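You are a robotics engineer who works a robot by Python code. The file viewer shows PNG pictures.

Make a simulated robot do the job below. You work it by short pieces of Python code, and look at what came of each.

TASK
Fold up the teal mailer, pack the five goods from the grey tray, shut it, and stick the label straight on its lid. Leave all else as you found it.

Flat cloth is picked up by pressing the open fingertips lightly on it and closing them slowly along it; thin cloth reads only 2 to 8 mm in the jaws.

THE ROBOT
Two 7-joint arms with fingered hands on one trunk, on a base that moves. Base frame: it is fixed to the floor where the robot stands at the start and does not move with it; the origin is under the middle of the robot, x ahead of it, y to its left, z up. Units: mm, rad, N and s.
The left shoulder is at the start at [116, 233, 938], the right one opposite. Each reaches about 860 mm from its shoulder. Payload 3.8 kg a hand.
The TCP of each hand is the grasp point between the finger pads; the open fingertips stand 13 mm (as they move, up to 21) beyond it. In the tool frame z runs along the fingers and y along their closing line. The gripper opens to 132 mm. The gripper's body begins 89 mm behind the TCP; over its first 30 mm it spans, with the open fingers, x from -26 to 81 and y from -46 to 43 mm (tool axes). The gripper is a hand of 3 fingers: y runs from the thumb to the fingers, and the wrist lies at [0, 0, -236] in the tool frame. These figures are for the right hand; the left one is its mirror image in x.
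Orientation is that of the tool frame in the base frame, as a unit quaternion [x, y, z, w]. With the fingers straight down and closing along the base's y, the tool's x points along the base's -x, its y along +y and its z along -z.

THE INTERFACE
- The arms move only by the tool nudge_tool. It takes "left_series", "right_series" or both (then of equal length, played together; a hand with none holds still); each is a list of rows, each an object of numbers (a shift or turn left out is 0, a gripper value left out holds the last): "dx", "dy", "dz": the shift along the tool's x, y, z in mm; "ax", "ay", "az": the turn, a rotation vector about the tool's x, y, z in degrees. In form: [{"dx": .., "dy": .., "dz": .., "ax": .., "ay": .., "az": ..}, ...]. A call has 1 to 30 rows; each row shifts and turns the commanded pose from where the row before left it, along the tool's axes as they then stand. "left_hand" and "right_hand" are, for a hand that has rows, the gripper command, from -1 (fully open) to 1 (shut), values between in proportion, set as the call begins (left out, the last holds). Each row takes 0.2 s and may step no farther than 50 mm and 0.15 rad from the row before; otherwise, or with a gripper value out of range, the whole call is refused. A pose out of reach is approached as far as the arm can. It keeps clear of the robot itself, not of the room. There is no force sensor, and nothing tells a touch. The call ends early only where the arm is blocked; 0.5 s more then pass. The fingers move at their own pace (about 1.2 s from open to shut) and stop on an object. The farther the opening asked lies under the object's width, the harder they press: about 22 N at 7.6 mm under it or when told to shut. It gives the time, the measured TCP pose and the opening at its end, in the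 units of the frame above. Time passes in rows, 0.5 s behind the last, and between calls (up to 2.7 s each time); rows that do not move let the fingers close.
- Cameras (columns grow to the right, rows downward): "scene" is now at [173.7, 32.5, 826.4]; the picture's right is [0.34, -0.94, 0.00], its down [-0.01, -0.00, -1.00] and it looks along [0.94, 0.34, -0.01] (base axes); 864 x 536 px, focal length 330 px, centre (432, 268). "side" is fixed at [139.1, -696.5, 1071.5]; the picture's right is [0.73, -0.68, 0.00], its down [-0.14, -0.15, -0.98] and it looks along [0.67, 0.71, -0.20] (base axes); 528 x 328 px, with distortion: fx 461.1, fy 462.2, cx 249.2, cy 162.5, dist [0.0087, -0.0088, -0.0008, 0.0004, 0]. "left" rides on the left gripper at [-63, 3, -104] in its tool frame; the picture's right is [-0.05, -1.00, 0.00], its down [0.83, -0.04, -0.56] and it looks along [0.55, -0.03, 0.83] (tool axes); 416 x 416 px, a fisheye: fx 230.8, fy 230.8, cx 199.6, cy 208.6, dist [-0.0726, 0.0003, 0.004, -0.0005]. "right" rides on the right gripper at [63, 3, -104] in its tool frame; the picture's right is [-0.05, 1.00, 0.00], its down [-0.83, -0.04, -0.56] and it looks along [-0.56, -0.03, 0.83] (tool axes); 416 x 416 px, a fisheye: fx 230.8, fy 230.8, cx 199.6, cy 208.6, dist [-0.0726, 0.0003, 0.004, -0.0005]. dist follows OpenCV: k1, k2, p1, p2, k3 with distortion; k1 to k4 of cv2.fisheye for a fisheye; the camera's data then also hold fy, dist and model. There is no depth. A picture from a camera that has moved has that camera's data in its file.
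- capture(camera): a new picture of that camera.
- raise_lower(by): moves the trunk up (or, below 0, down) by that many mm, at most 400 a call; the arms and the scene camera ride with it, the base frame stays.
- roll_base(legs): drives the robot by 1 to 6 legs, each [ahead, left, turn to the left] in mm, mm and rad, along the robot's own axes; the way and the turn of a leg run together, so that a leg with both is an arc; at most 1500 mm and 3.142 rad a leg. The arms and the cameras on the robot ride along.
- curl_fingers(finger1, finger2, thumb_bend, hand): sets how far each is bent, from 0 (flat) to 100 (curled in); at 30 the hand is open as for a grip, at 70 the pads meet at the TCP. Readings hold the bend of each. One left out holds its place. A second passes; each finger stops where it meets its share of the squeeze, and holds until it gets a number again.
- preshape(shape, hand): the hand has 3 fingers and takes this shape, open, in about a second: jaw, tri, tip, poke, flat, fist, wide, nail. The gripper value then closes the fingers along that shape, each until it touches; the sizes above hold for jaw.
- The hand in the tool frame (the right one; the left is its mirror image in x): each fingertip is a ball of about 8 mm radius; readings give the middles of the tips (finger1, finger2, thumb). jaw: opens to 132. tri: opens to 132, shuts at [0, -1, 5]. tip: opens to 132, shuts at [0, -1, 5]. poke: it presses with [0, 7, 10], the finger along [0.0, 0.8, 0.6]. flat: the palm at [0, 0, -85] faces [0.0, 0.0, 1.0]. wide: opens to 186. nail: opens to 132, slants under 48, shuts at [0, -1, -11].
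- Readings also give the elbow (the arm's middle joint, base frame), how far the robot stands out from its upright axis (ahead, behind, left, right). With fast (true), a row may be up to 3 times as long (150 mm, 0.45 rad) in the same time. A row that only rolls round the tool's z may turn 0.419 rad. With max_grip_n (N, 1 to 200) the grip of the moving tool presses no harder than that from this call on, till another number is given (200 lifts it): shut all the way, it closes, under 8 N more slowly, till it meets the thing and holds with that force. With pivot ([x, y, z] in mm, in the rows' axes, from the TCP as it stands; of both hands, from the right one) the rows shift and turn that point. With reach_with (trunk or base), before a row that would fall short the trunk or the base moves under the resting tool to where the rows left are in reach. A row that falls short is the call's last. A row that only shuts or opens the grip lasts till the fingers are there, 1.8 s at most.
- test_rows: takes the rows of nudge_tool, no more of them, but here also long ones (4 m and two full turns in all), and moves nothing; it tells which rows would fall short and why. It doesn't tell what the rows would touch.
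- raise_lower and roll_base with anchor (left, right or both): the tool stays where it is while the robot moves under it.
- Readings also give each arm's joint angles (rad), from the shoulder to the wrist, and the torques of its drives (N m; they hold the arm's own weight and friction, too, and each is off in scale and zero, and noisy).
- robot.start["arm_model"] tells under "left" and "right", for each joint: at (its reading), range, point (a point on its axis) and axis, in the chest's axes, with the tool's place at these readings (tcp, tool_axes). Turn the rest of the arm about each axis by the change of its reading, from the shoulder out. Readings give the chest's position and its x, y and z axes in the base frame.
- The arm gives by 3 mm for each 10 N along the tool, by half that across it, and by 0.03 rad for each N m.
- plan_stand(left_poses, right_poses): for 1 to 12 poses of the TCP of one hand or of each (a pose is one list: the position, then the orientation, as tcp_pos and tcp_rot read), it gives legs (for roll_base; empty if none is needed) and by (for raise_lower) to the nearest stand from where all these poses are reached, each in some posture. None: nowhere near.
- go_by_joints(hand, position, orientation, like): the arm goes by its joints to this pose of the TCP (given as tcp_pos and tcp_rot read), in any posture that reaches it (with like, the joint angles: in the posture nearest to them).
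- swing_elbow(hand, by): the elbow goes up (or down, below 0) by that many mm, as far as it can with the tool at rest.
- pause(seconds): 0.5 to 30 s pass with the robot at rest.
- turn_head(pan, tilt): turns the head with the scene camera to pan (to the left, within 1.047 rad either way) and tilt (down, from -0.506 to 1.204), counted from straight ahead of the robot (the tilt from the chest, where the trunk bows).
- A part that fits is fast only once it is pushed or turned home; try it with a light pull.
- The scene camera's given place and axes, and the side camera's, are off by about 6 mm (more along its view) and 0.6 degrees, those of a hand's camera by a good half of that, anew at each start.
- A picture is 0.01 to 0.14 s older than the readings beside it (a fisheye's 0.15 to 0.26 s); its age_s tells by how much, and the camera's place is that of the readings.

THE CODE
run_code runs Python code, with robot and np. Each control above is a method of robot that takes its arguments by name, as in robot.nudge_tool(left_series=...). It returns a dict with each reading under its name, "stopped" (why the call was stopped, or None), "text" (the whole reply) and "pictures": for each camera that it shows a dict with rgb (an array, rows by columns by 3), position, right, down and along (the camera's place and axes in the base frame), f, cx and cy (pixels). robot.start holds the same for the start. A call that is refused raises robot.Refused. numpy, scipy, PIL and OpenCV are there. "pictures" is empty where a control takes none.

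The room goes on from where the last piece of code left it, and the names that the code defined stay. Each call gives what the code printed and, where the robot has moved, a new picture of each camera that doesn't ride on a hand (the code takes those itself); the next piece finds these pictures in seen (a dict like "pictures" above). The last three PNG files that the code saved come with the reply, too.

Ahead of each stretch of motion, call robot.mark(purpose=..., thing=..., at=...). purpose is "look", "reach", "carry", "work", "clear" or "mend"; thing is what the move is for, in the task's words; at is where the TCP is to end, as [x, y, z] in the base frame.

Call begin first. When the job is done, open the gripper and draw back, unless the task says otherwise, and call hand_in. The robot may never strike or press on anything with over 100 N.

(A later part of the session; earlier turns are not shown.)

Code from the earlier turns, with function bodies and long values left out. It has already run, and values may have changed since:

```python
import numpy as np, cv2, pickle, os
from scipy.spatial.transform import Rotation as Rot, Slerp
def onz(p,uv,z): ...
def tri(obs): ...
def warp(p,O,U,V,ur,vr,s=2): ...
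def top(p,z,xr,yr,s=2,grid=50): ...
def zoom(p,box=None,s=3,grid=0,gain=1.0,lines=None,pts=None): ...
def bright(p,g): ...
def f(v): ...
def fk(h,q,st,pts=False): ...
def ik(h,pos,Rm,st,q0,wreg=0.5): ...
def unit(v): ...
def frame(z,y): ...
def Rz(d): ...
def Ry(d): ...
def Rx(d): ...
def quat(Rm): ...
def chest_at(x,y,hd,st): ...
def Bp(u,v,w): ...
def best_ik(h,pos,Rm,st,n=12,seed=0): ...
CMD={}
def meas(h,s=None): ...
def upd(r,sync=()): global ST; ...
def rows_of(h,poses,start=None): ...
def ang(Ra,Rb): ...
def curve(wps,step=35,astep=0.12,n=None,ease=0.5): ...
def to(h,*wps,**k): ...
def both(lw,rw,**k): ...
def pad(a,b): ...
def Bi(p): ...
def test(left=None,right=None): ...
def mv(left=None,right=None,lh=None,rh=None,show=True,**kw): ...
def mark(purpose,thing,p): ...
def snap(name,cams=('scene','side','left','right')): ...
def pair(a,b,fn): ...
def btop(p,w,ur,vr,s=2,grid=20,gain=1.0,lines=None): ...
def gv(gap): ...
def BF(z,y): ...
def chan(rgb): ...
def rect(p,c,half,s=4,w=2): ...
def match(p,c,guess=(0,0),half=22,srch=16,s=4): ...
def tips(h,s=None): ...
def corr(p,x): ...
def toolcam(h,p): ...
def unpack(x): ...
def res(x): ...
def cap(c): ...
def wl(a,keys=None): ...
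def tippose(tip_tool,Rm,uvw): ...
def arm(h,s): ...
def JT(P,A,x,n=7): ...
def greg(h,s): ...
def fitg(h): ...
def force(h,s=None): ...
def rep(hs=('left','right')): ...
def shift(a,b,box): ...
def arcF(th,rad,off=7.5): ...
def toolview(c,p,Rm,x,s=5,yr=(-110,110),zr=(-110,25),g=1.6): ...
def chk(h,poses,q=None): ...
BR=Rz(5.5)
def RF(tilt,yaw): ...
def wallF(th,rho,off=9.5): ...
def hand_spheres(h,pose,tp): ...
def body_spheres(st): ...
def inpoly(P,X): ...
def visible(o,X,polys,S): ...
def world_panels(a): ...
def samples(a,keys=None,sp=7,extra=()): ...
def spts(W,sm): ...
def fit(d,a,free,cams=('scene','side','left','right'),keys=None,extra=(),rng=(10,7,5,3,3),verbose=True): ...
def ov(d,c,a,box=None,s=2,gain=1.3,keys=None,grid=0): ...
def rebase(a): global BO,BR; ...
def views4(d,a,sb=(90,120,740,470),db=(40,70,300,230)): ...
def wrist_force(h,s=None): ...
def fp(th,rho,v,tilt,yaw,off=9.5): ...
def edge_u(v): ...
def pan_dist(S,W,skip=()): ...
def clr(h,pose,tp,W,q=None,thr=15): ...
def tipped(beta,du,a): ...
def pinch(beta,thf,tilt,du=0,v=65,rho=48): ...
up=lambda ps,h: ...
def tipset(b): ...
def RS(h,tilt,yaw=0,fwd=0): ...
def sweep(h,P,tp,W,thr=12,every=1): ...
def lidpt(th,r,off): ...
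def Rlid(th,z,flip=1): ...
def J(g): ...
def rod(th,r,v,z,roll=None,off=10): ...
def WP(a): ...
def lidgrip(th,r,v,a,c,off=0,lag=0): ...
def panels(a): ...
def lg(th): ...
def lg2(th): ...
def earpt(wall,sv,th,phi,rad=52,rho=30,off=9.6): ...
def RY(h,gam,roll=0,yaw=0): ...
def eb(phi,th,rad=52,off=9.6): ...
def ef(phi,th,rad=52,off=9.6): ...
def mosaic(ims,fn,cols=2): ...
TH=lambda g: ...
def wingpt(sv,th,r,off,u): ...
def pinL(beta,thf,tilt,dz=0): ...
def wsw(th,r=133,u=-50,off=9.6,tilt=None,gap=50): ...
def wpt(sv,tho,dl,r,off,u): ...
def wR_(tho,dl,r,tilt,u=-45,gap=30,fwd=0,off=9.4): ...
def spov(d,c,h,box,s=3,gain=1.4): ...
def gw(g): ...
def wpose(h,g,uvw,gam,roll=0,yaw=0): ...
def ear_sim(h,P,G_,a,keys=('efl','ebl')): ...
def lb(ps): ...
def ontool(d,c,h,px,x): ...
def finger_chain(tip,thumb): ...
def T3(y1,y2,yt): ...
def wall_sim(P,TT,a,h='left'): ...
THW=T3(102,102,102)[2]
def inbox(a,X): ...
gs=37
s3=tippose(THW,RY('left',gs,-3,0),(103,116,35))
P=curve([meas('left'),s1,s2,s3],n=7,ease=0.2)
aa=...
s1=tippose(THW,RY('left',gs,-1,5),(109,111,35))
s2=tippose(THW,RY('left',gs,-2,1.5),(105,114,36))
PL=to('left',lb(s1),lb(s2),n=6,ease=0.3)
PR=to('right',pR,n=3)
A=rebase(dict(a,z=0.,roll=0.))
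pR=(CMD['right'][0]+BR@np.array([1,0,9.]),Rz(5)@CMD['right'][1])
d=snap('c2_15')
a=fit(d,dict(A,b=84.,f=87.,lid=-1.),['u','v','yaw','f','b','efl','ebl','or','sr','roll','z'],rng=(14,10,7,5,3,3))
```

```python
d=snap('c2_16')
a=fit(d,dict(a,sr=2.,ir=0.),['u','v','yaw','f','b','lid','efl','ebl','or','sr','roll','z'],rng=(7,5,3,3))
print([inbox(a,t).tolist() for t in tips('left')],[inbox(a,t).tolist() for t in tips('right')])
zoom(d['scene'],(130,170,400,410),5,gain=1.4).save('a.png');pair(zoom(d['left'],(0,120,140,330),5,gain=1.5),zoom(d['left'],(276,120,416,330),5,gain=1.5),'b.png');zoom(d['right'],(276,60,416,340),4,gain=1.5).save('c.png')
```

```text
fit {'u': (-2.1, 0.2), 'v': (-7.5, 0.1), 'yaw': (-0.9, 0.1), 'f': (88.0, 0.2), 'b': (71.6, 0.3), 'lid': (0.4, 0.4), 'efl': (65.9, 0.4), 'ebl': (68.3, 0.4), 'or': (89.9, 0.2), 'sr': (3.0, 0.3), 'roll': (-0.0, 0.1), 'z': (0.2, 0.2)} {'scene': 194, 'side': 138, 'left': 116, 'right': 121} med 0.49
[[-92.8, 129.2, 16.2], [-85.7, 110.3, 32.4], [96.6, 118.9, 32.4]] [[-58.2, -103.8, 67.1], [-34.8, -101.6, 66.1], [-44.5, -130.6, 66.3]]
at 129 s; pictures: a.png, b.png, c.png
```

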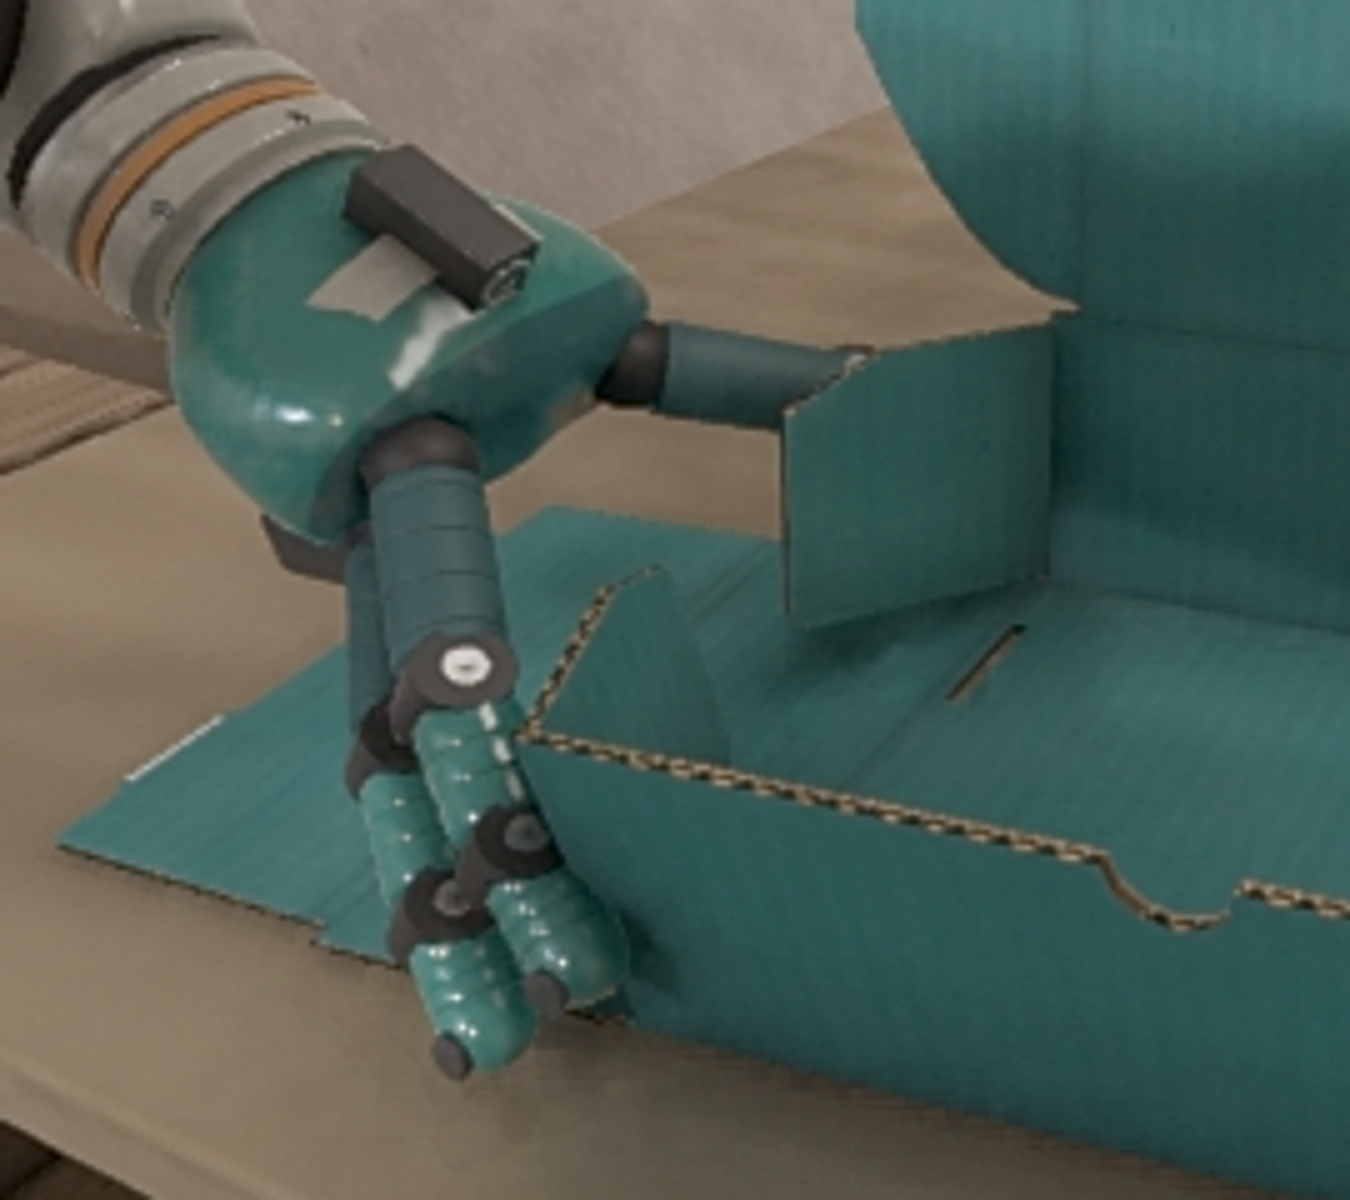

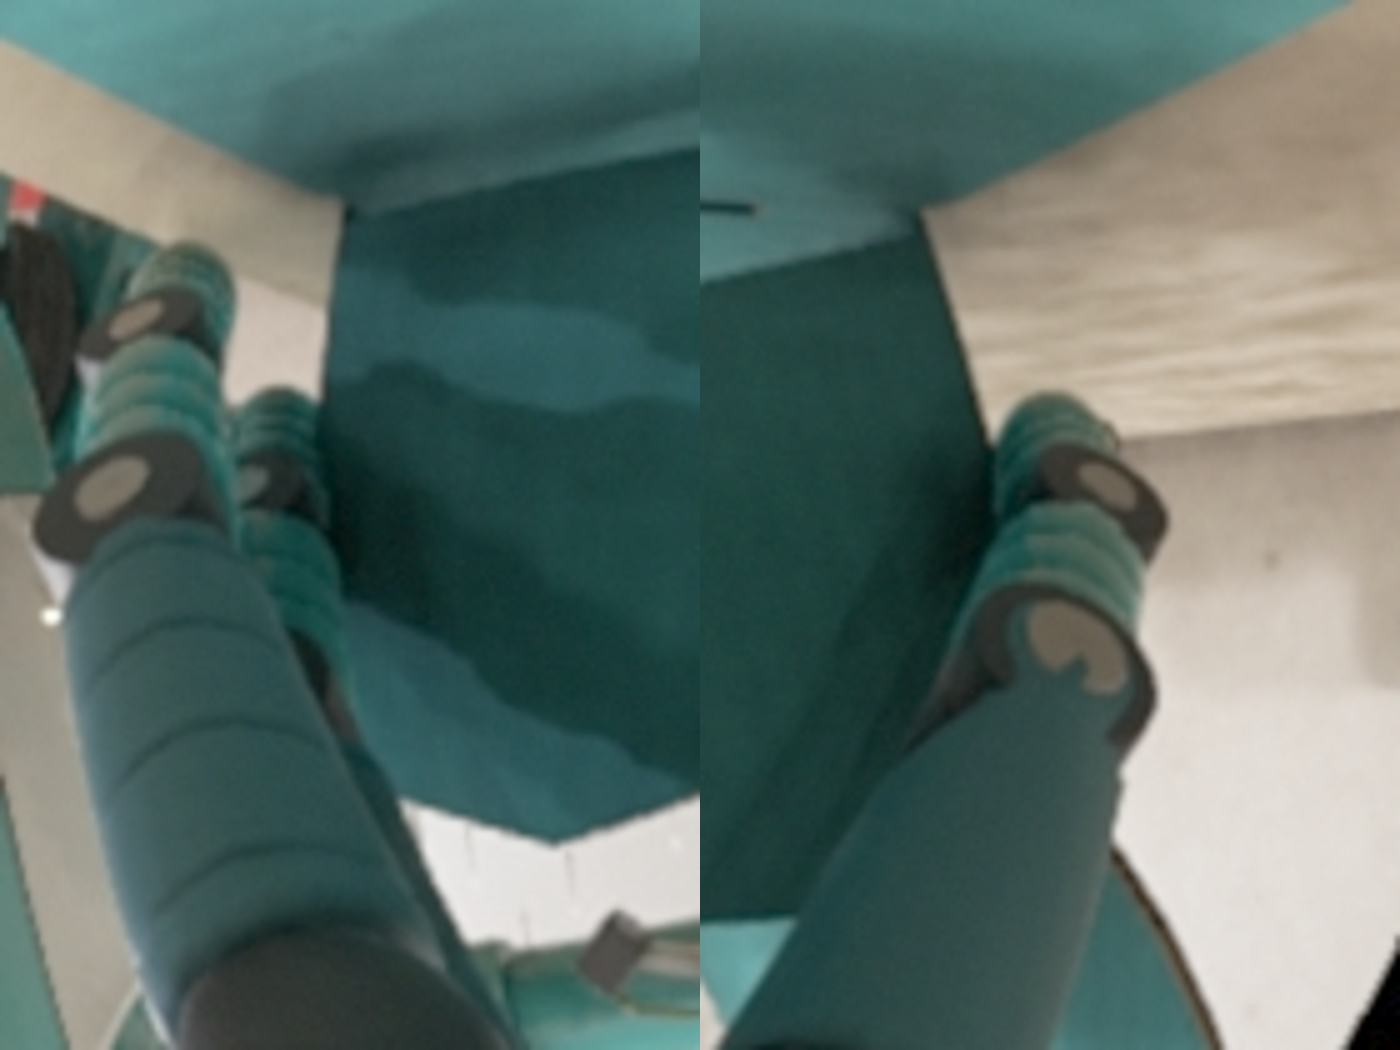

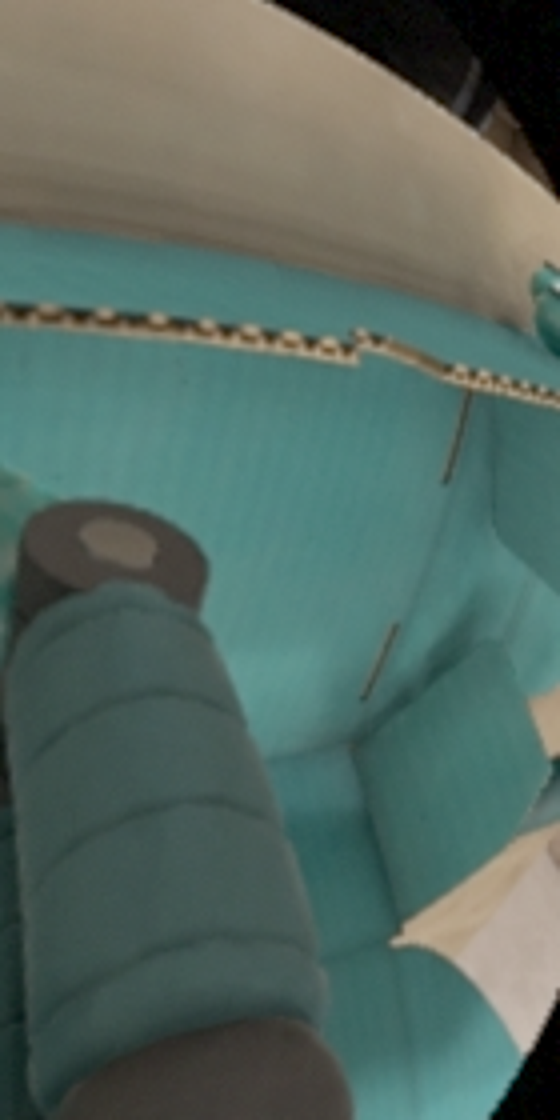

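```python
A=rebase(dict(a,z=0.,roll=0.))
zf=lambda y:float(np.interp(y,[40,74,79,88,96,102],[4.8,4.8,2.5,-2,-7.2,-13]))
def T3(y1,y2,yt): return [[-12,y1,zf(y1)],[12,y2,zf(y2)],[0,-yt,zf(yt)-(1 if yt<90 else 1+(yt-90)*0.2)]]
for gam_,roll,yaw,y1,y2,yt in [(50,-4,1,72,95,80),(50,-5,0,72,95,80),(52,-5,1,70,95,80),(47,-4,1,72,94,81)]:
    tp=T3(y1,y2,yt);ps=tippose(tp[0],RY('left',gam_,roll,yaw),(-63,128,10.4))
    aa=dict(A,f=88.,b=88.,lid=0.)
    print(gam_,roll,yaw,Bi(ps[0]).round(),[Bi(ps[0]+ps[1]@np.array(t)).round(1).tolist() for t in tp],{k:(float(v[0]),v[1]) for k,v in clr('left',ps,tp,WP(aa),None,8).items()})
chk('left',[ps])
```

```text
BO [696.85 272.29 800.2 ] yaw -5.58
50 -4 1 [  8. 117.  25.] [[-63.0, 128.0, 10.4], [-87.8, 118.6, 33.5], [87.5, 110.5, 27.8]] {'base': (2.5, 'f1.14'), 'f': (-1.0, 'f2.12'), 'efl': (-5.7, 'f1.14'), 'b': (-2.3, 'th.11'), 'ebl': (-2.3, 'th.11'), 'ol': (-0.5, 'f1.14'), 'table': (2.1, 'f1.14')}
50 -5 0 [  8. 117.  26.] [[-63.0, 128.0, 10.4], [-88.0, 118.5, 33.2], [87.4, 111.1, 29.5]] {'base': (2.5, 'f1.14'), 'f': (-0.8, 'f2.12'), 'efl': (-5.7, 'f1.14'), 'b': (-2.3, 'th.11'), 'ebl': (-2.3, 'th.11'), 'ol': (-0.5, 'f1.14'), 'table': (2.1, 'f1.14')}
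52 -5 1 [  5. 116.  25.] [[-63.0, 128.0, 10.4], [-90.2, 118.3, 32.7], [85.1, 108.0, 28.8]] {'base': (2.5, 'f1.14'), 'f': (0.2, 'f2.12'), 'efl': (-5.7, 'f1.14'), 'b': (-5.9, 'th.9'), 'ebl': (-5.9, 'th.9'), 'ol': (-0.5, 'f1.14'), 'table': (2.1, 'f1.14')}
47 -4 1 [  8. 118.  25.] [[-63.0, 128.0, 10.4], [-86.8, 119.3, 33.5], [88.5, 111.7, 29.0]] {'base': (2.5, 'f1.14'), 'f': (-1.2, 'f2.13'), 'efl': (-5.7, 'f1.14'), 'b': (-1.0, 'th.12'), 'ebl': (-1.0, 'th.12'), 'ol': (-0.5, 'f1.14'), 'table': (2.1, 'f1.14')}
left q [ 1.28  1.03 -1.5   1.32 -0.71  1.   -0.16] maxerr 0.0 margin 1.01 j 6 elbow [ 485.  644. 1133.] wrist [735. 549. 999.]
at 129 s; pictures: none, as the robot has not moved
```

```python
TN=np.array(ST['left_fingertips'])
tpF=T3(72,95,80);FIN=tippose(tpF[0],RY('left',50,-5,0),(-63,128,10.4))
m1=tippose(TN[2],RY('left',42,-3,5),(104,116,34));pre=tippose(TN[2],RY('left',49,-4.5,6),(107,112,38))
for s_ in (m1,pre): print([Bi(s_[0]+s_[1]@t).round().tolist() for t in TN])
print('curled',[Bi(pre[0]+pre[1]@np.array(t)).round().tolist() for t in tpF[:2]])
BIASL=BR@np.array([-2.0,-0.8,2.3])
cR=CMD['right'];r1=(cR[0]+BR@np.array([0,-3,-2.]),cR[1])
PR=[r1,r1,up(r1,-3.5),up(r1,-7)]
PL=[CMD['left']]*3+to('left',lb(m1),lb(pre),n=5,ease=0.3)
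mark('mend','front and back wall of the teal mailer',pre[0])
mv(left=PL,right=PR,rh=1,show=False)
upd(robot.curl_fingers(finger1=31,finger2=10,hand='left'));rep()
d=snap('c2_17')
a=fit(d,dict(A,b=66.,f=88.,lid=-2.),['u','v','yaw','f','b','efl','ebl','or','sr','roll','z'],rng=(14,10,7,5,3,3))
print([inbox(a,t).tolist() for t in tips('left')]);print(clr('left',meas('left'),ST['left_fingertips'],WP(a),None,10))
ov(d,'scene',a,(100,0,700,480),2.2).save('a.png');pair(ov(d,'left',a),ov(d,'right',a),'b.png')
```

```text
[[-83.0, 147.0, 18.0], [-78.0, 126.0, 33.0], [104.0, 116.0, 34.0]]
[[-78.0, 152.0, 21.0], [-75.0, 129.0, 33.0], [107.0, 112.0, 38.0]]
curled [[-56.0, 140.0, 13.0], [-81.0, 133.0, 36.0]]
t 131.4 stopped: None chest [241.1, 175.1, 1177.1]
left box [ 15.6 124.9  27.7] err [-0.3  1.7  2.1] fkerr [-0.3  2.2  2.3] rot [ 0.3 -0.6  1. ] F [ 2.7  3.4 -0.7] gap 148.6 fingers [30.0, 11.0, 16.0]
   tips [[-55.2, 141.5, 11.6], [-79.4, 133.4, 34.0], [103.6, 114.1, 34.8]] tool [[-12.2, 73.3, 4.9], [12.0, 94.6, -5.7], [-0.5, -88.9, -2.6]] q [1.311, 0.995, -1.501, 1.248, -0.747, 1.07, -0.213]
right box [ -47.5 -111.7   63.8] err [-1.1 -0.6  1.8] fkerr [-0.2  0.8  2.5] rot [ 0.1 -0.3 -0.2] F [-0.3 -3.3  7.5] gap 10.3 jaw [73.0, 74.0, 63.0]
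   tips [[-60.0, -111.5, 61.5], [-35.6, -111.7, 61.8], [-47.0, -129.1, 61.7]] tool [[12.5, 0.6, 2.2], [-11.9, -0.4, 2.1], [0.1, -17.4, 1.8]] q [1.307, 0.658, -1.176, 1.901, 1.29, -1.593, 0.049]
fit {'u': (4.5, 0.2), 'v': (0.0, 0.2), 'yaw': (-1.3, 0.1), 'f': (89.1, 0.2), 'b': (75.5, 0.1), 'efl': (64.9, 0.3), 'ebl': (66.5, 0.5), 'or': (89.9, 0.3), 'sr': (-0.0, 0.6), 'roll': (0.3, 0.1), 'z': (-0.8, 0.1)} {'scene': 183, 'side': 162, 'left': 137, 'right': 104} med 0.54
[[-63.0, 140.1, 11.6], [-87.0, 131.6, 34.1], [96.4, 116.5, 35.0]]
{'f': (np.float64(7.6), 'f2.14'), 'efl': (np.float64(5.0), 'f1.14'), 'b': (np.float64(-1.2), 'th.12'), 'ebl': (np.float64(-1.2), 'th.12'), 'ol': (np.float64(0.7), 'f1.14'), 'table': (np.float64(3.3), 'f1.14')}
at 131 s; pictures: scene, side, a.png, b.png
```

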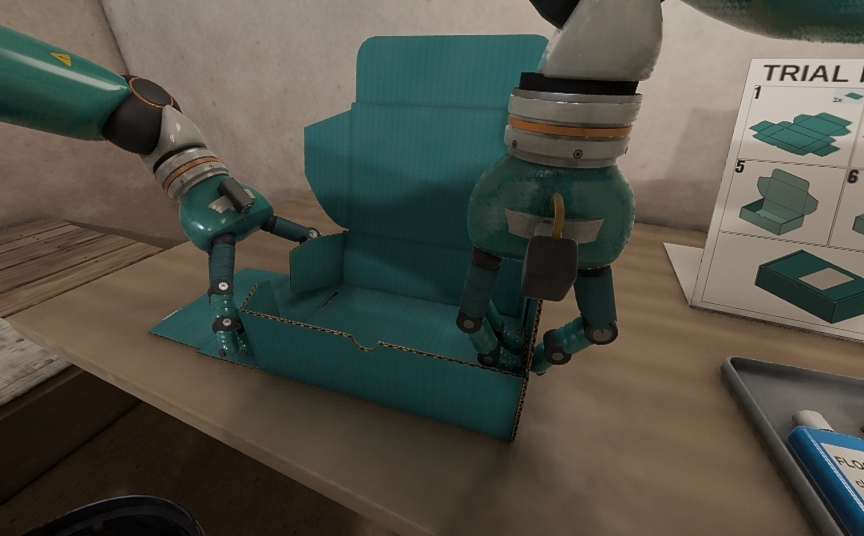

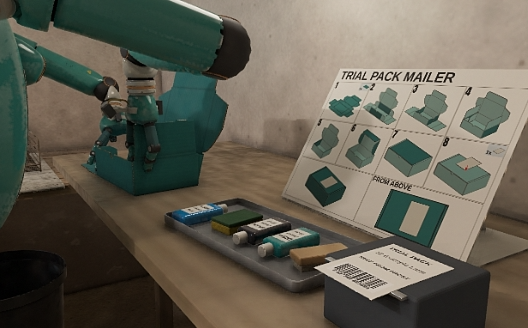

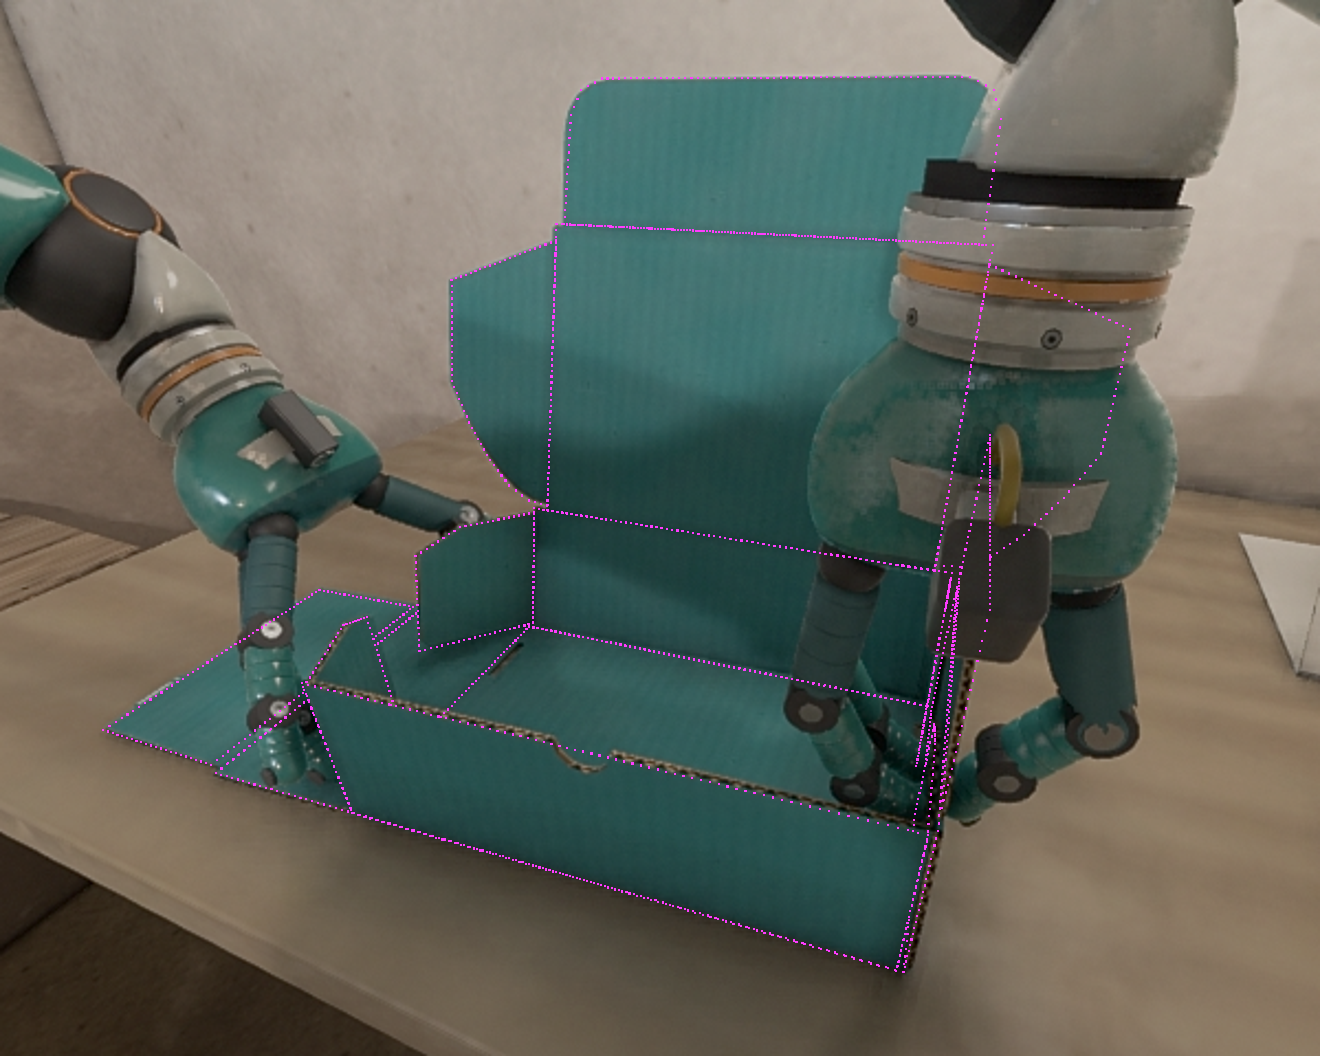

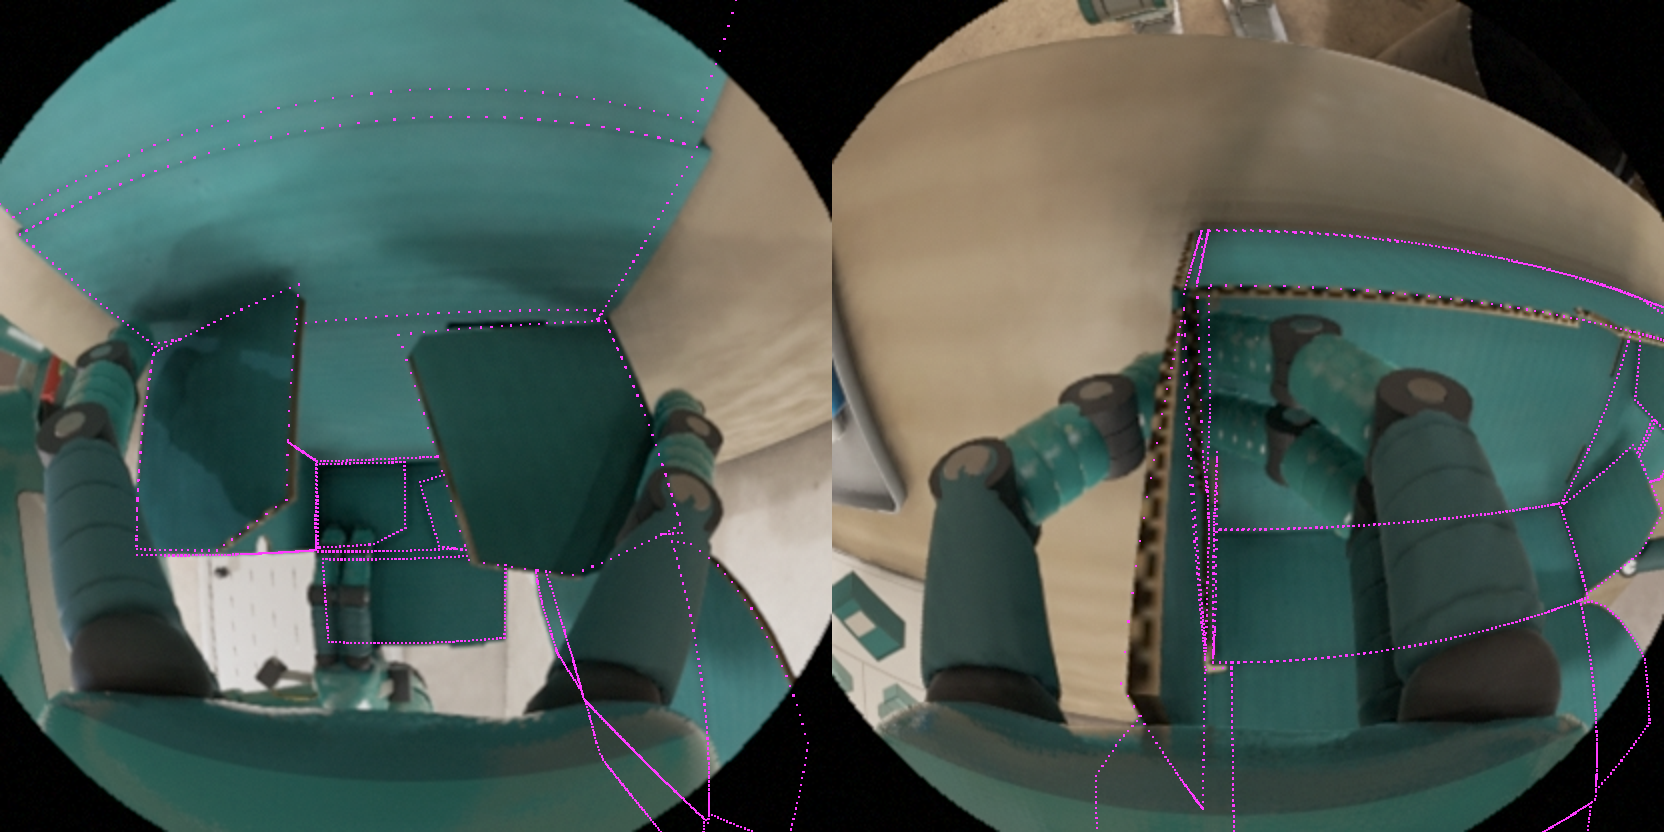

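```python
A=rebase(dict(a,z=0.,roll=0.))
TN=np.array(ST['left_fingertips']);pm,Rm_=meas('left');off=CMD['left'][0]-pm;Rc=CMD['left'][1]@Rm_.T
def about(ps,pt,Rr): return (pt+Rr@(ps[0]-pt),Rr@ps[1])
T_=tips('left')
q1=about((pm,Rm_),T_[2],Rz(4.3));q1=(q1[0]+BR@np.array([0.5,-0.5,0.5]),q1[1])
q2=(q1[0]+[0,0,-6.],q1[1]);f1p=q2[0]+q2[1]@TN[0]
q3=about(q2,f1p,Rz(-2.3))
for s_ in (q1,q2,q3): print([Bi(s_[0]+s_[1]@t).round(1).tolist() for t in TN])
cm=lambda q:(q[0]+off,Rc@q[1])
P=to('left',cm(q1),n=2)+[cm(q2),cm(q2)]+curve([cm(q2),cm(q3)],n=2)
mark('work','front and back wall of the teal mailer',q3[0])
mv(left=P,show=False)
upd(robot.curl_fingers(thumb_bend=23,hand='left'));rep()
d=snap('c2_18')
a=fit(d,dict(A,b=86.,f=89.,lid=-0.5,efl=85.),['u','v','yaw','f','b','efl','ebl','or','sr','roll','z'],rng=(14,10,7,5,3,3))
print([inbox(a,t).tolist() for t in tips('left')]);print(clr('left',meas('left'),ST['left_fingertips'],WP(a),None,10))
ov(d,'scene',a,(100,0,700,480),2.2).save('a.png');pair(ov(d,'left',a),ov(d,'right',a),'b.png');ov(d,'side',a,(40,60,260,210),6,1.5).save('c.png')
```

```text
BO [701.34 271.86 800.2 ] yaw -6.92
[[-63.8, 127.5, 12.1], [-87.1, 117.1, 34.5], [96.9, 115.8, 35.3]]
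[[-63.8, 127.5, 6.1], [-87.1, 117.1, 28.5], [96.9, 115.8, 29.3]]
[[-63.8, 127.5, 6.1], [-87.5, 118.1, 28.5], [96.3, 109.4, 29.3]]
t 134.0 stopped: None chest [241.8, 173.8, 1178.6]
left box [ 11.3 117.7  24.8] err [3.2 4.2 4.7] fkerr [2.2 2.6 8. ] rot [ 0.3 -0.2  1.2] F [3.4 6.3 7. ] gap 142.1 fingers [30.0, 10.0, 16.0]
   tips [[-60.6, 127.8, 8.3], [-84.0, 120.4, 31.8], [95.0, 111.0, 29.0]] tool [[-11.2, 73.3, 7.0], [12.0, 94.6, -5.7], [-0.6, -84.1, -0.1]] q [1.311, 0.997, -1.506, 1.281, -0.754, 1.025, -0.159]
right box [ -49.9 -113.    63.8] err [-1.5 -0.7  1.8] fkerr [ 0.5 -0.8  3.6] rot [ 0.1 -0.3 -0.2] F [-0.9 -3.8  8. ] gap 10.3 jaw [73.0, 74.0, 63.0]
   tips [[-62.4, -113.1, 61.5], [-38.0, -112.7, 61.8], [-48.9, -130.3, 61.7]] tool [[12.5, 0.6, 2.2], [-11.9, -0.4, 2.1], [0.1, -17.4, 1.8]] q [1.307, 0.658, -1.178, 1.901, 1.29, -1.593, 0.049]
fit {'u': (-0.0, 0.2), 'v': (-0.8, 0.2), 'yaw': (-0.3, 0.1), 'f': (91.5, 0.2), 'b': (83.0, 0.1), 'efl': (79.1, 0.5), 'ebl': (65.6, 0.4), 'or': (90.5, 0.3), 'sr': (2.0, 0.4), 'roll': (0.6, 0.1), 'z': (-1.8, 0.2)} {'scene': 176, 'side': 157, 'left': 125, 'right': 109} med 0.67
[[-61.4, 128.3, 8.7], [-84.6, 121.1, 32.3], [94.4, 112.6, 29.6]]
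{'base': (np.float64(1.5), 'f1.14'), 'f': (np.float64(-0.2), 'f2.13'), 'efl': (np.float64(-1.9), 'f1.14'), 'b': (np.float64(0.9), 'th.11'), 'ebl': (np.float64(0.9), 'th.11'), 'ol': (np.float64(-2.1), 'f1.14'), 'table': (np.float64(-0.0), 'f1.14')}
at 134 s; pictures: scene, side, a.png, b.png, c.png
```

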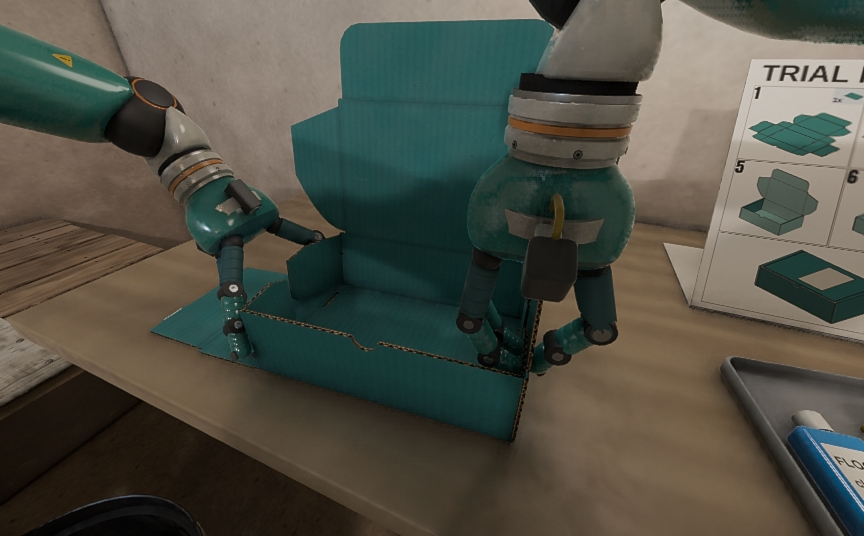

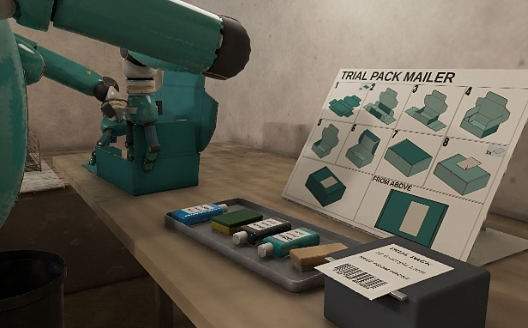

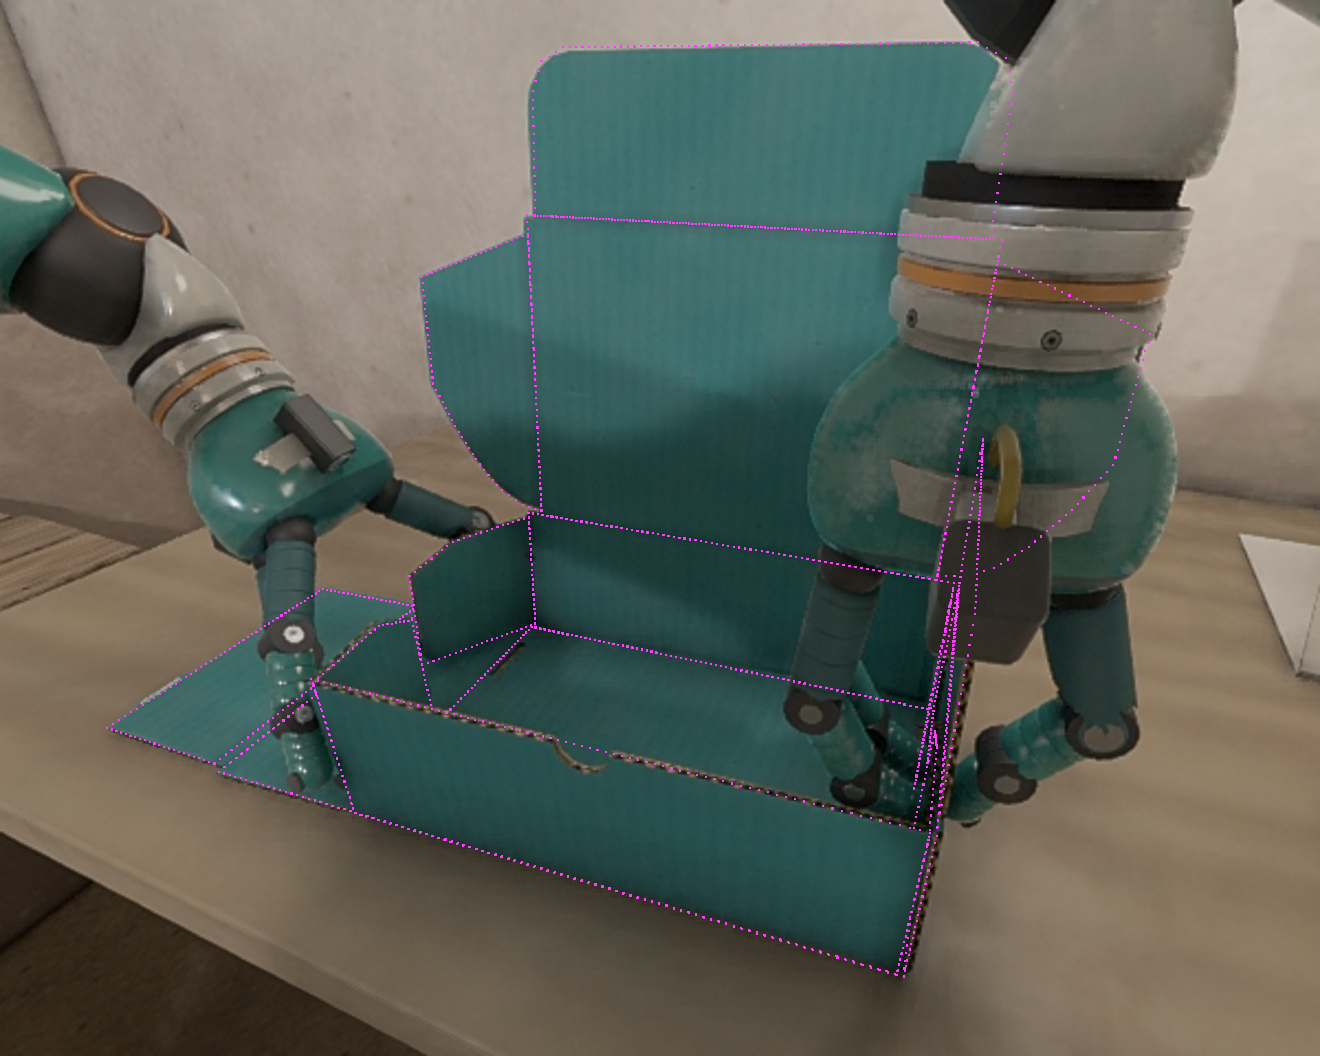

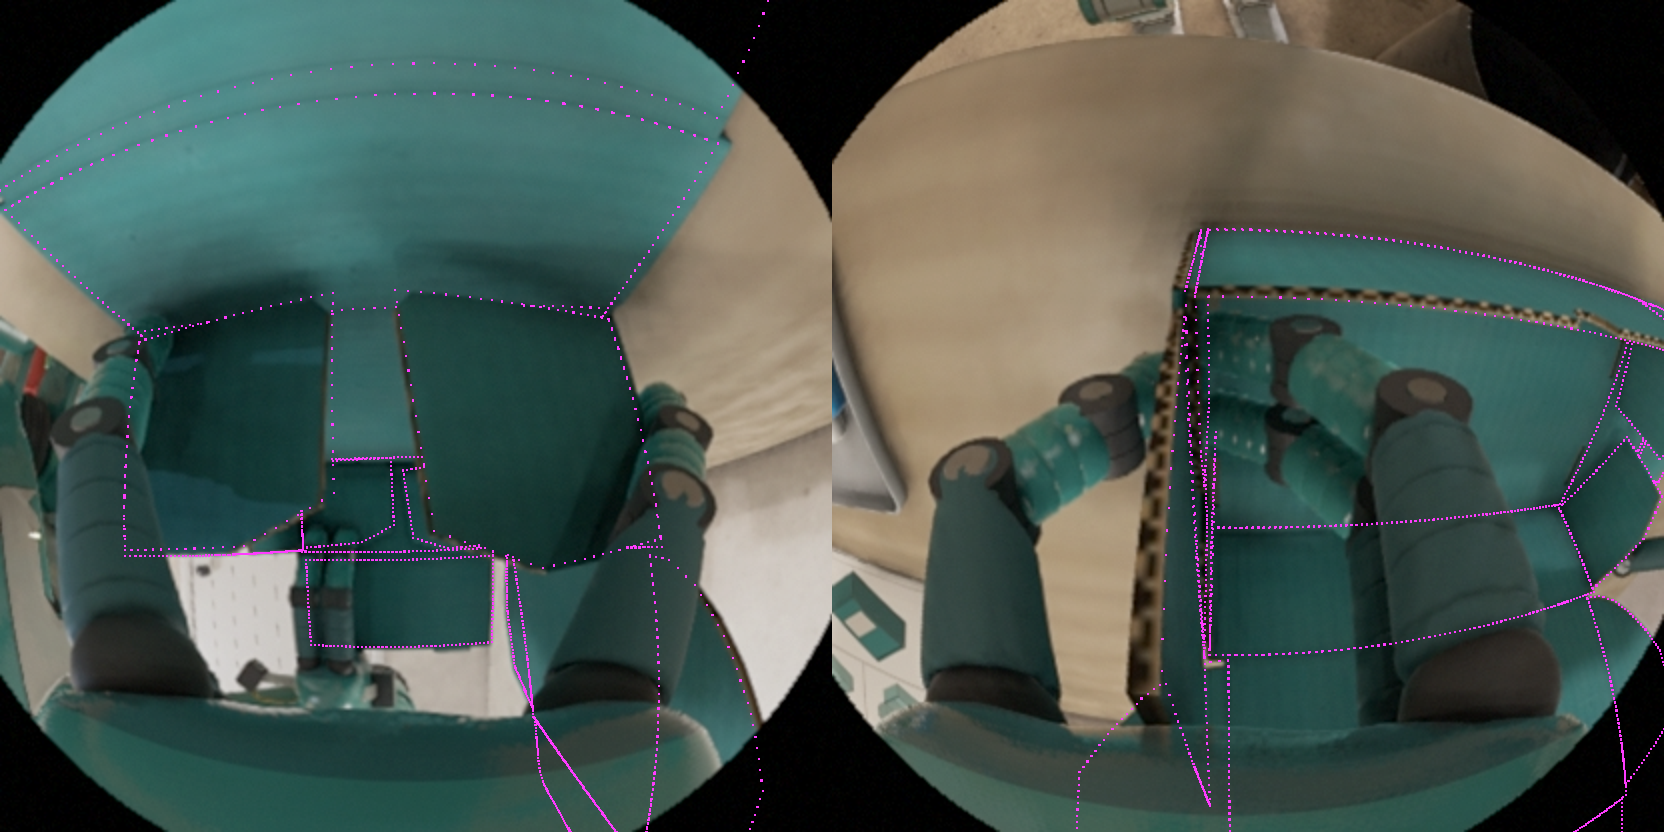

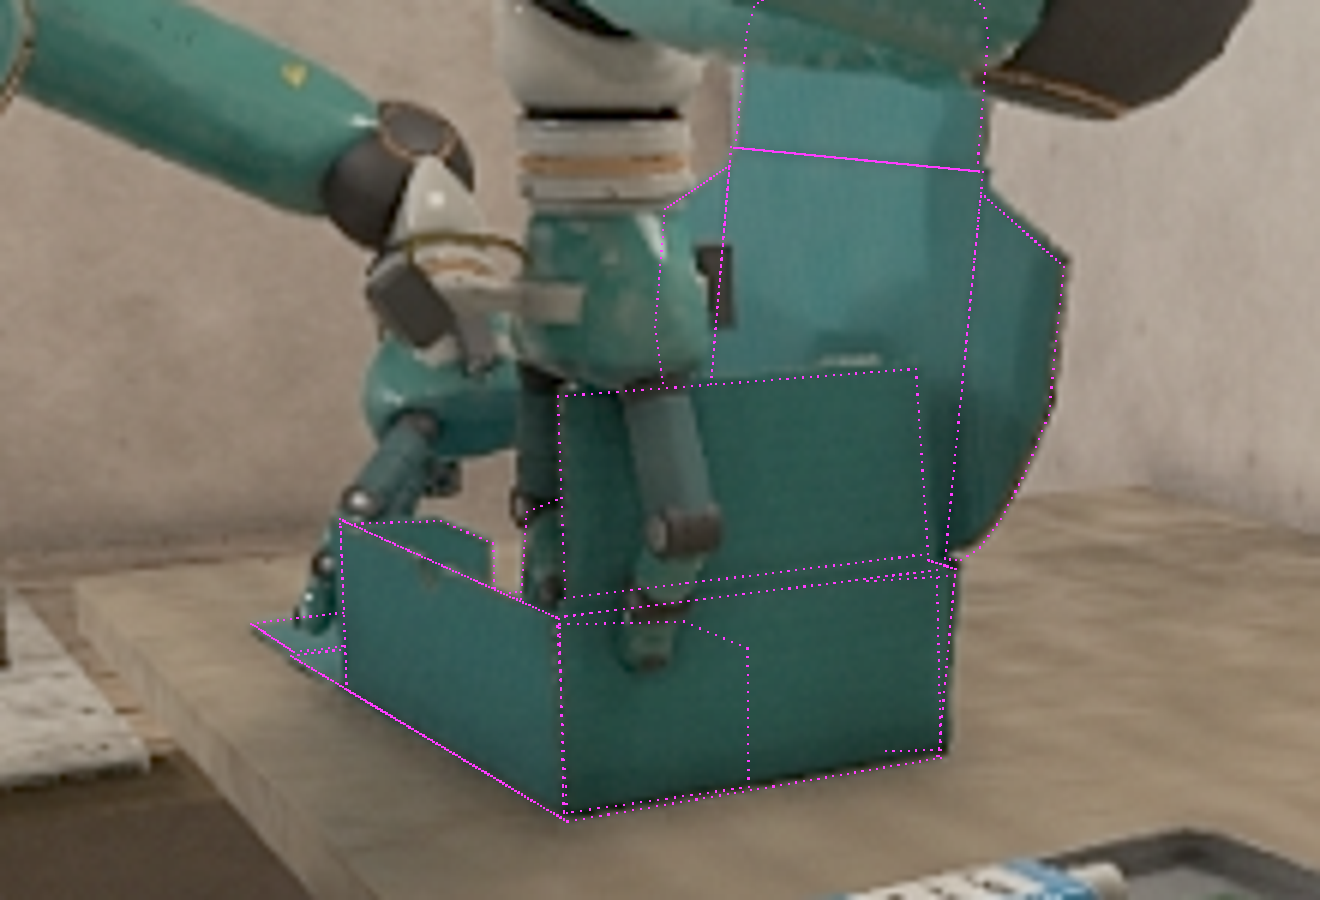

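```python
A=rebase(dict(a,z=0.,roll=0.,f=90.5))
GR=32
def rollpose(h,v,w,t,u=-4,gap=GR): return tippose(TH(gap),RS(h,t),(u,v*(1 if h=='right' else -1),w))
KA=[(-146,88,18,-42),(-150,112,42,-22),(-125,123,58,-7),(-95,118,58,-4)]
KB=[(-93,103,50,-4),(-107,97,27,-4),(-128,90,3,-4),(-135,73,-2,-4),(-131,42,0,-4)]
def roll_sim(h,P,a,gap=GR,dl0=0.):
    s='r' if h=='right' else 'l';a=dict(a);x=dl0   # x<0: outer wall short of upright, x>0: roll angle past the stop
    def st(x):
        if x<0: return {'o'+s:90+x,'s'+s:max(0,20*(1+x/45)),'i'+s:max(0,20*(1+x/45))}
        return {'o'+s:90,'s'+s:20+x/2,'i'+s:20+x/2}
    for i,ps in enumerate(P):
        S=hand_spheres(h,ps,J(gap))
        while x<150:
            W=world_panels(dict(a,**st(x)));dd=pan_dist(S,{k:W[k] for k in ('i'+s,)})
            if min(v[0] for v in dd.values())>=-0.1: break
            x+=1
        a.update(st(x))
        print(i,'outer',a['o'+s],'roll',round(a['s'+s]*2),[Bi(ps[0]+ps[1]@np.array(t)).round().astype(int).tolist() for t in J(gap)[1:]],{k:(float(v[0]),v[1]) for k,v in clr(h,ps,J(gap),WP(a),None,7).items()})
    return x
PA=to('right',*[rollpose('right',v,w,t,u) for v,w,t,u in KA],step=25,astep=0.13,ease=0.3)
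PB=curve([PA[-1]]+[rollpose('right',v,w,t,u) for v,w,t,u in KB],step=16,astep=0.12,ease=0.2)
print(len(PA),len(PB));test(right=PA+PB);chk('right',PA+PB)
x=roll_sim('right',PA[5:],A,dl0=-30.);x=roll_sim('right',PB,A,dl0=x)
```

```text
BO [701.22 271.1  800.2 ] yaw -7.25
11 13
every row is in reach
right fingertips at the last pose, as now bent (base frame): [[672.0, 169.0, 844.0], [695.0, 165.0, 844.0], [681.0, 149.0, 844.0]]
right q [ 1.32  0.62 -1.2   1.7   1.28 -1.56 -0.03] maxerr 0.0 margin 0.37 j 4 elbow [ 609. -123. 1096.] wrist [ 684.  166. 1083.]
0 outer 72.0 roll 24 [[-14, -112, 137], [-26, -151, 108]] {'ir': (1.1, 'th.14')}
1 outer 73.0 roll 25 [[-8, -113, 148], [-20, -149, 114]] {'ir': (1.5, 'th.14')}
2 outer 76.0 roll 28 [[-1, -108, 158], [-13, -140, 120]] {'ir': (1.4, 'th.14')}
3 outer 80.0 roll 31 [[4, -100, 164], [-8, -127, 123]] {'ir': (1.1, 'th.14')}
4 outer 85.0 roll 36 [[7, -87, 163], [-5, -113, 122]] {'ir': (0.7, 'th.14')}
5 outer 90 roll 45 [[8, -68, 159], [-4, -95, 118]] {'ir': (0.4, 'th.14')}
0 outer 90 roll 59 [[8, -63, 146], [-4, -93, 107]] {'ir': (0.4, 'th.14')}
1 outer 90 roll 66 [[8, -60, 137], [-4, -94, 101]] {'ir': (0.2, 'th.14')}
2 outer 90 roll 67 [[8, -60, 132], [-4, -97, 99]] {'ir': (-0.1, 'th.14')}
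3 outer 90 roll 67 [[8, -61, 126], [-4, -101, 98]] {'ir': (0.6, 'th.14')}
4 outer 90 roll 67 [[8, -62, 121], [-4, -105, 98]] {'ir': (1.6, 'th.14')}
5 outer 90 roll 67 [[8, -64, 115], [-4, -110, 96]] {'ir': (1.4, 'f1.14')}
6 outer 90 roll 70 [[8, -68, 108], [-4, -116, 95]] {'sr': (4.9, 'th.14'), 'ir': (0.2, 'f1.14')}
7 outer 90 roll 76 [[8, -73, 101], [-4, -122, 94]] {'sr': (4.8, 'th.14'), 'ir': (0.5, 'f1.14')}
8 outer 90 roll 85 [[8, -78, 93], [-4, -127, 90]] {'sr': (6.1, 'th.14'), 'ir': (-0.0, 'f1.14')}
9 outer 90 roll 108 [[8, -84, 79], [-4, -133, 80]] {'or': (4.5, 'th.14'), 'sr': (4.5, 'th.14'), 'ir': (0.1, 'f2.14')}
10 outer 90 roll 133 [[8, -86, 65], [-4, -135, 67]] {'or': (5.2, 'th.14'), 'ir': (0.2, 'f2.14')}
11 outer 90 roll 145 [[8, -85, 53], [-4, -134, 54]] {'efr': (6.8, 'th.14'), 'or': (4.3, 'th.14'), 'ir': (0.1, 'f2.14')}
12 outer 90 roll 150 [[8, -82, 41], [-4, -131, 42]] {'efr': (3.8, 'th.14'), 'or': (1.3, 'th.14'), 'ir': (0.2, 'f1.14')}
at 134 s; pictures: scene, side
```

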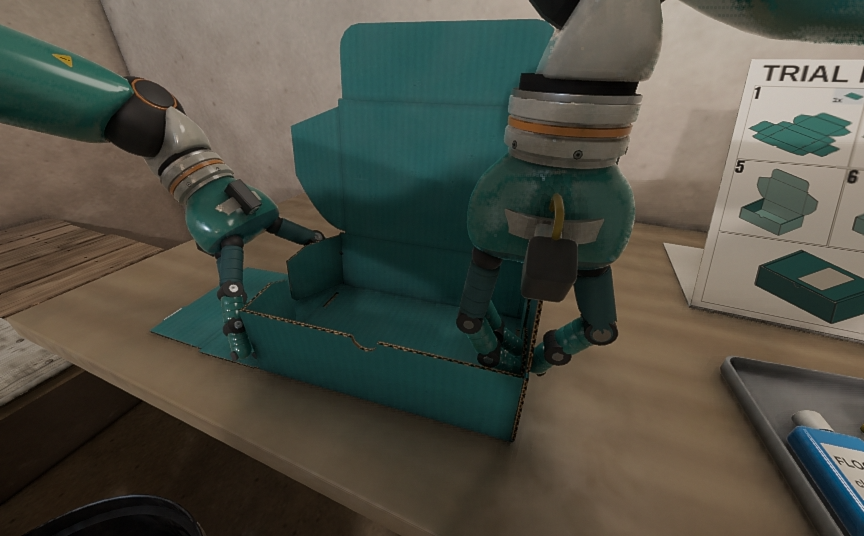

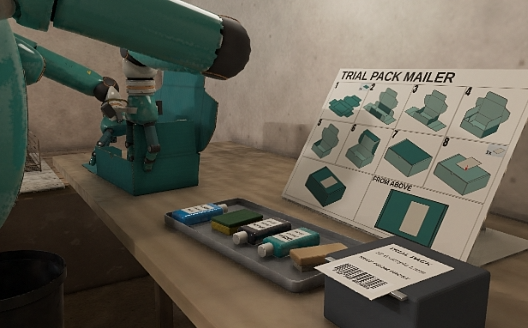

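```python
pL=(CMD['left'][0]+BR@np.array([0.5,2,-1.5]),CMD['left'][1])
mark('work','right inner wall of the teal mailer',PA[-1][0])
mv(left=[pL],right=PA,rh=gv(GR))
d=snap('c2_19')
a=fit(d,dict(A,**{'or':90.,'sr':22.,'ir':22.,'b':85.}),['u','v','yaw','f','b','or','sr','ir','ebr','efr'],rng=(14,10,7,5,3,3))
print([inbox(a,t).tolist() for t in tips('left')])
ov(d,'scene',a,(100,0,700,480),2.2).save('a.png');pair(ov(d,'left',a),ov(d,'right',a),'b.png');ov(d,'side',a,(40,60,260,210),6,1.5).save('c.png')
```

```text
t 136.8 stopped: None chest [242.1, 173.6, 1178.5]
left box [  8.6 118.6  21.2] err [0.6 2.4 2.6] fkerr [1.  0.8 5.5] rot [ 0.2 -0.2  0.7] F [0.5 3.2 3. ] gap 139.6 fingers [23.0, 8.0, 25.0]
   tips [[-72.0, 134.9, 8.9], [-88.3, 122.8, 28.0], [80.1, 109.9, 21.4]] tool [[-12.0, 82.2, -0.1], [11.2, 96.3, -6.4], [-0.6, -71.9, 4.4]] q [1.306, 0.99, -1.506, 1.271, -0.756, 1.03, -0.173]
right box [ -3.4 -86.5 140.9] err [ 0.6 -0.9 -0.4] fkerr [ 1.3 -2.   0.2] rot [-0.1 -0.1 -0.1] F [-0.9 -6.8  0.1] gap 38.3 jaw [60.0, 60.0, 57.0]
   tips [[-16.0, -69.7, 158.9], [8.8, -69.3, 159.2], [-3.4, -99.7, 112.8]] tool [[12.6, 24.2, 4.6], [-12.2, 24.6, 4.9], [0.0, -30.8, 3.7]] q [0.808, 0.963, -0.747, 2.014, 1.548, -0.756, -0.476]
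fit {'u': (-5.7, 0.2), 'v': (-2.1, 0.2), 'yaw': (1.7, 0.1), 'f': (91.6, 0.3), 'b': (83.5, 0.1), 'or': (92.5, 0.6), 'sr': (8.1, 8.0), 'ir': (37.0, 7.6), 'ebr': (-104.0, 11.3), 'efr': (84.9, 0.5)} {'scene': 206, 'side': 109, 'left': 100, 'right': 111} med 0.65
[[-62.1, 138.9, 8.9], [-78.8, 127.3, 28.0], [89.1, 109.4, 21.4]]
at 137 s; pictures: scene, side, a.png, b.png, c.png
```

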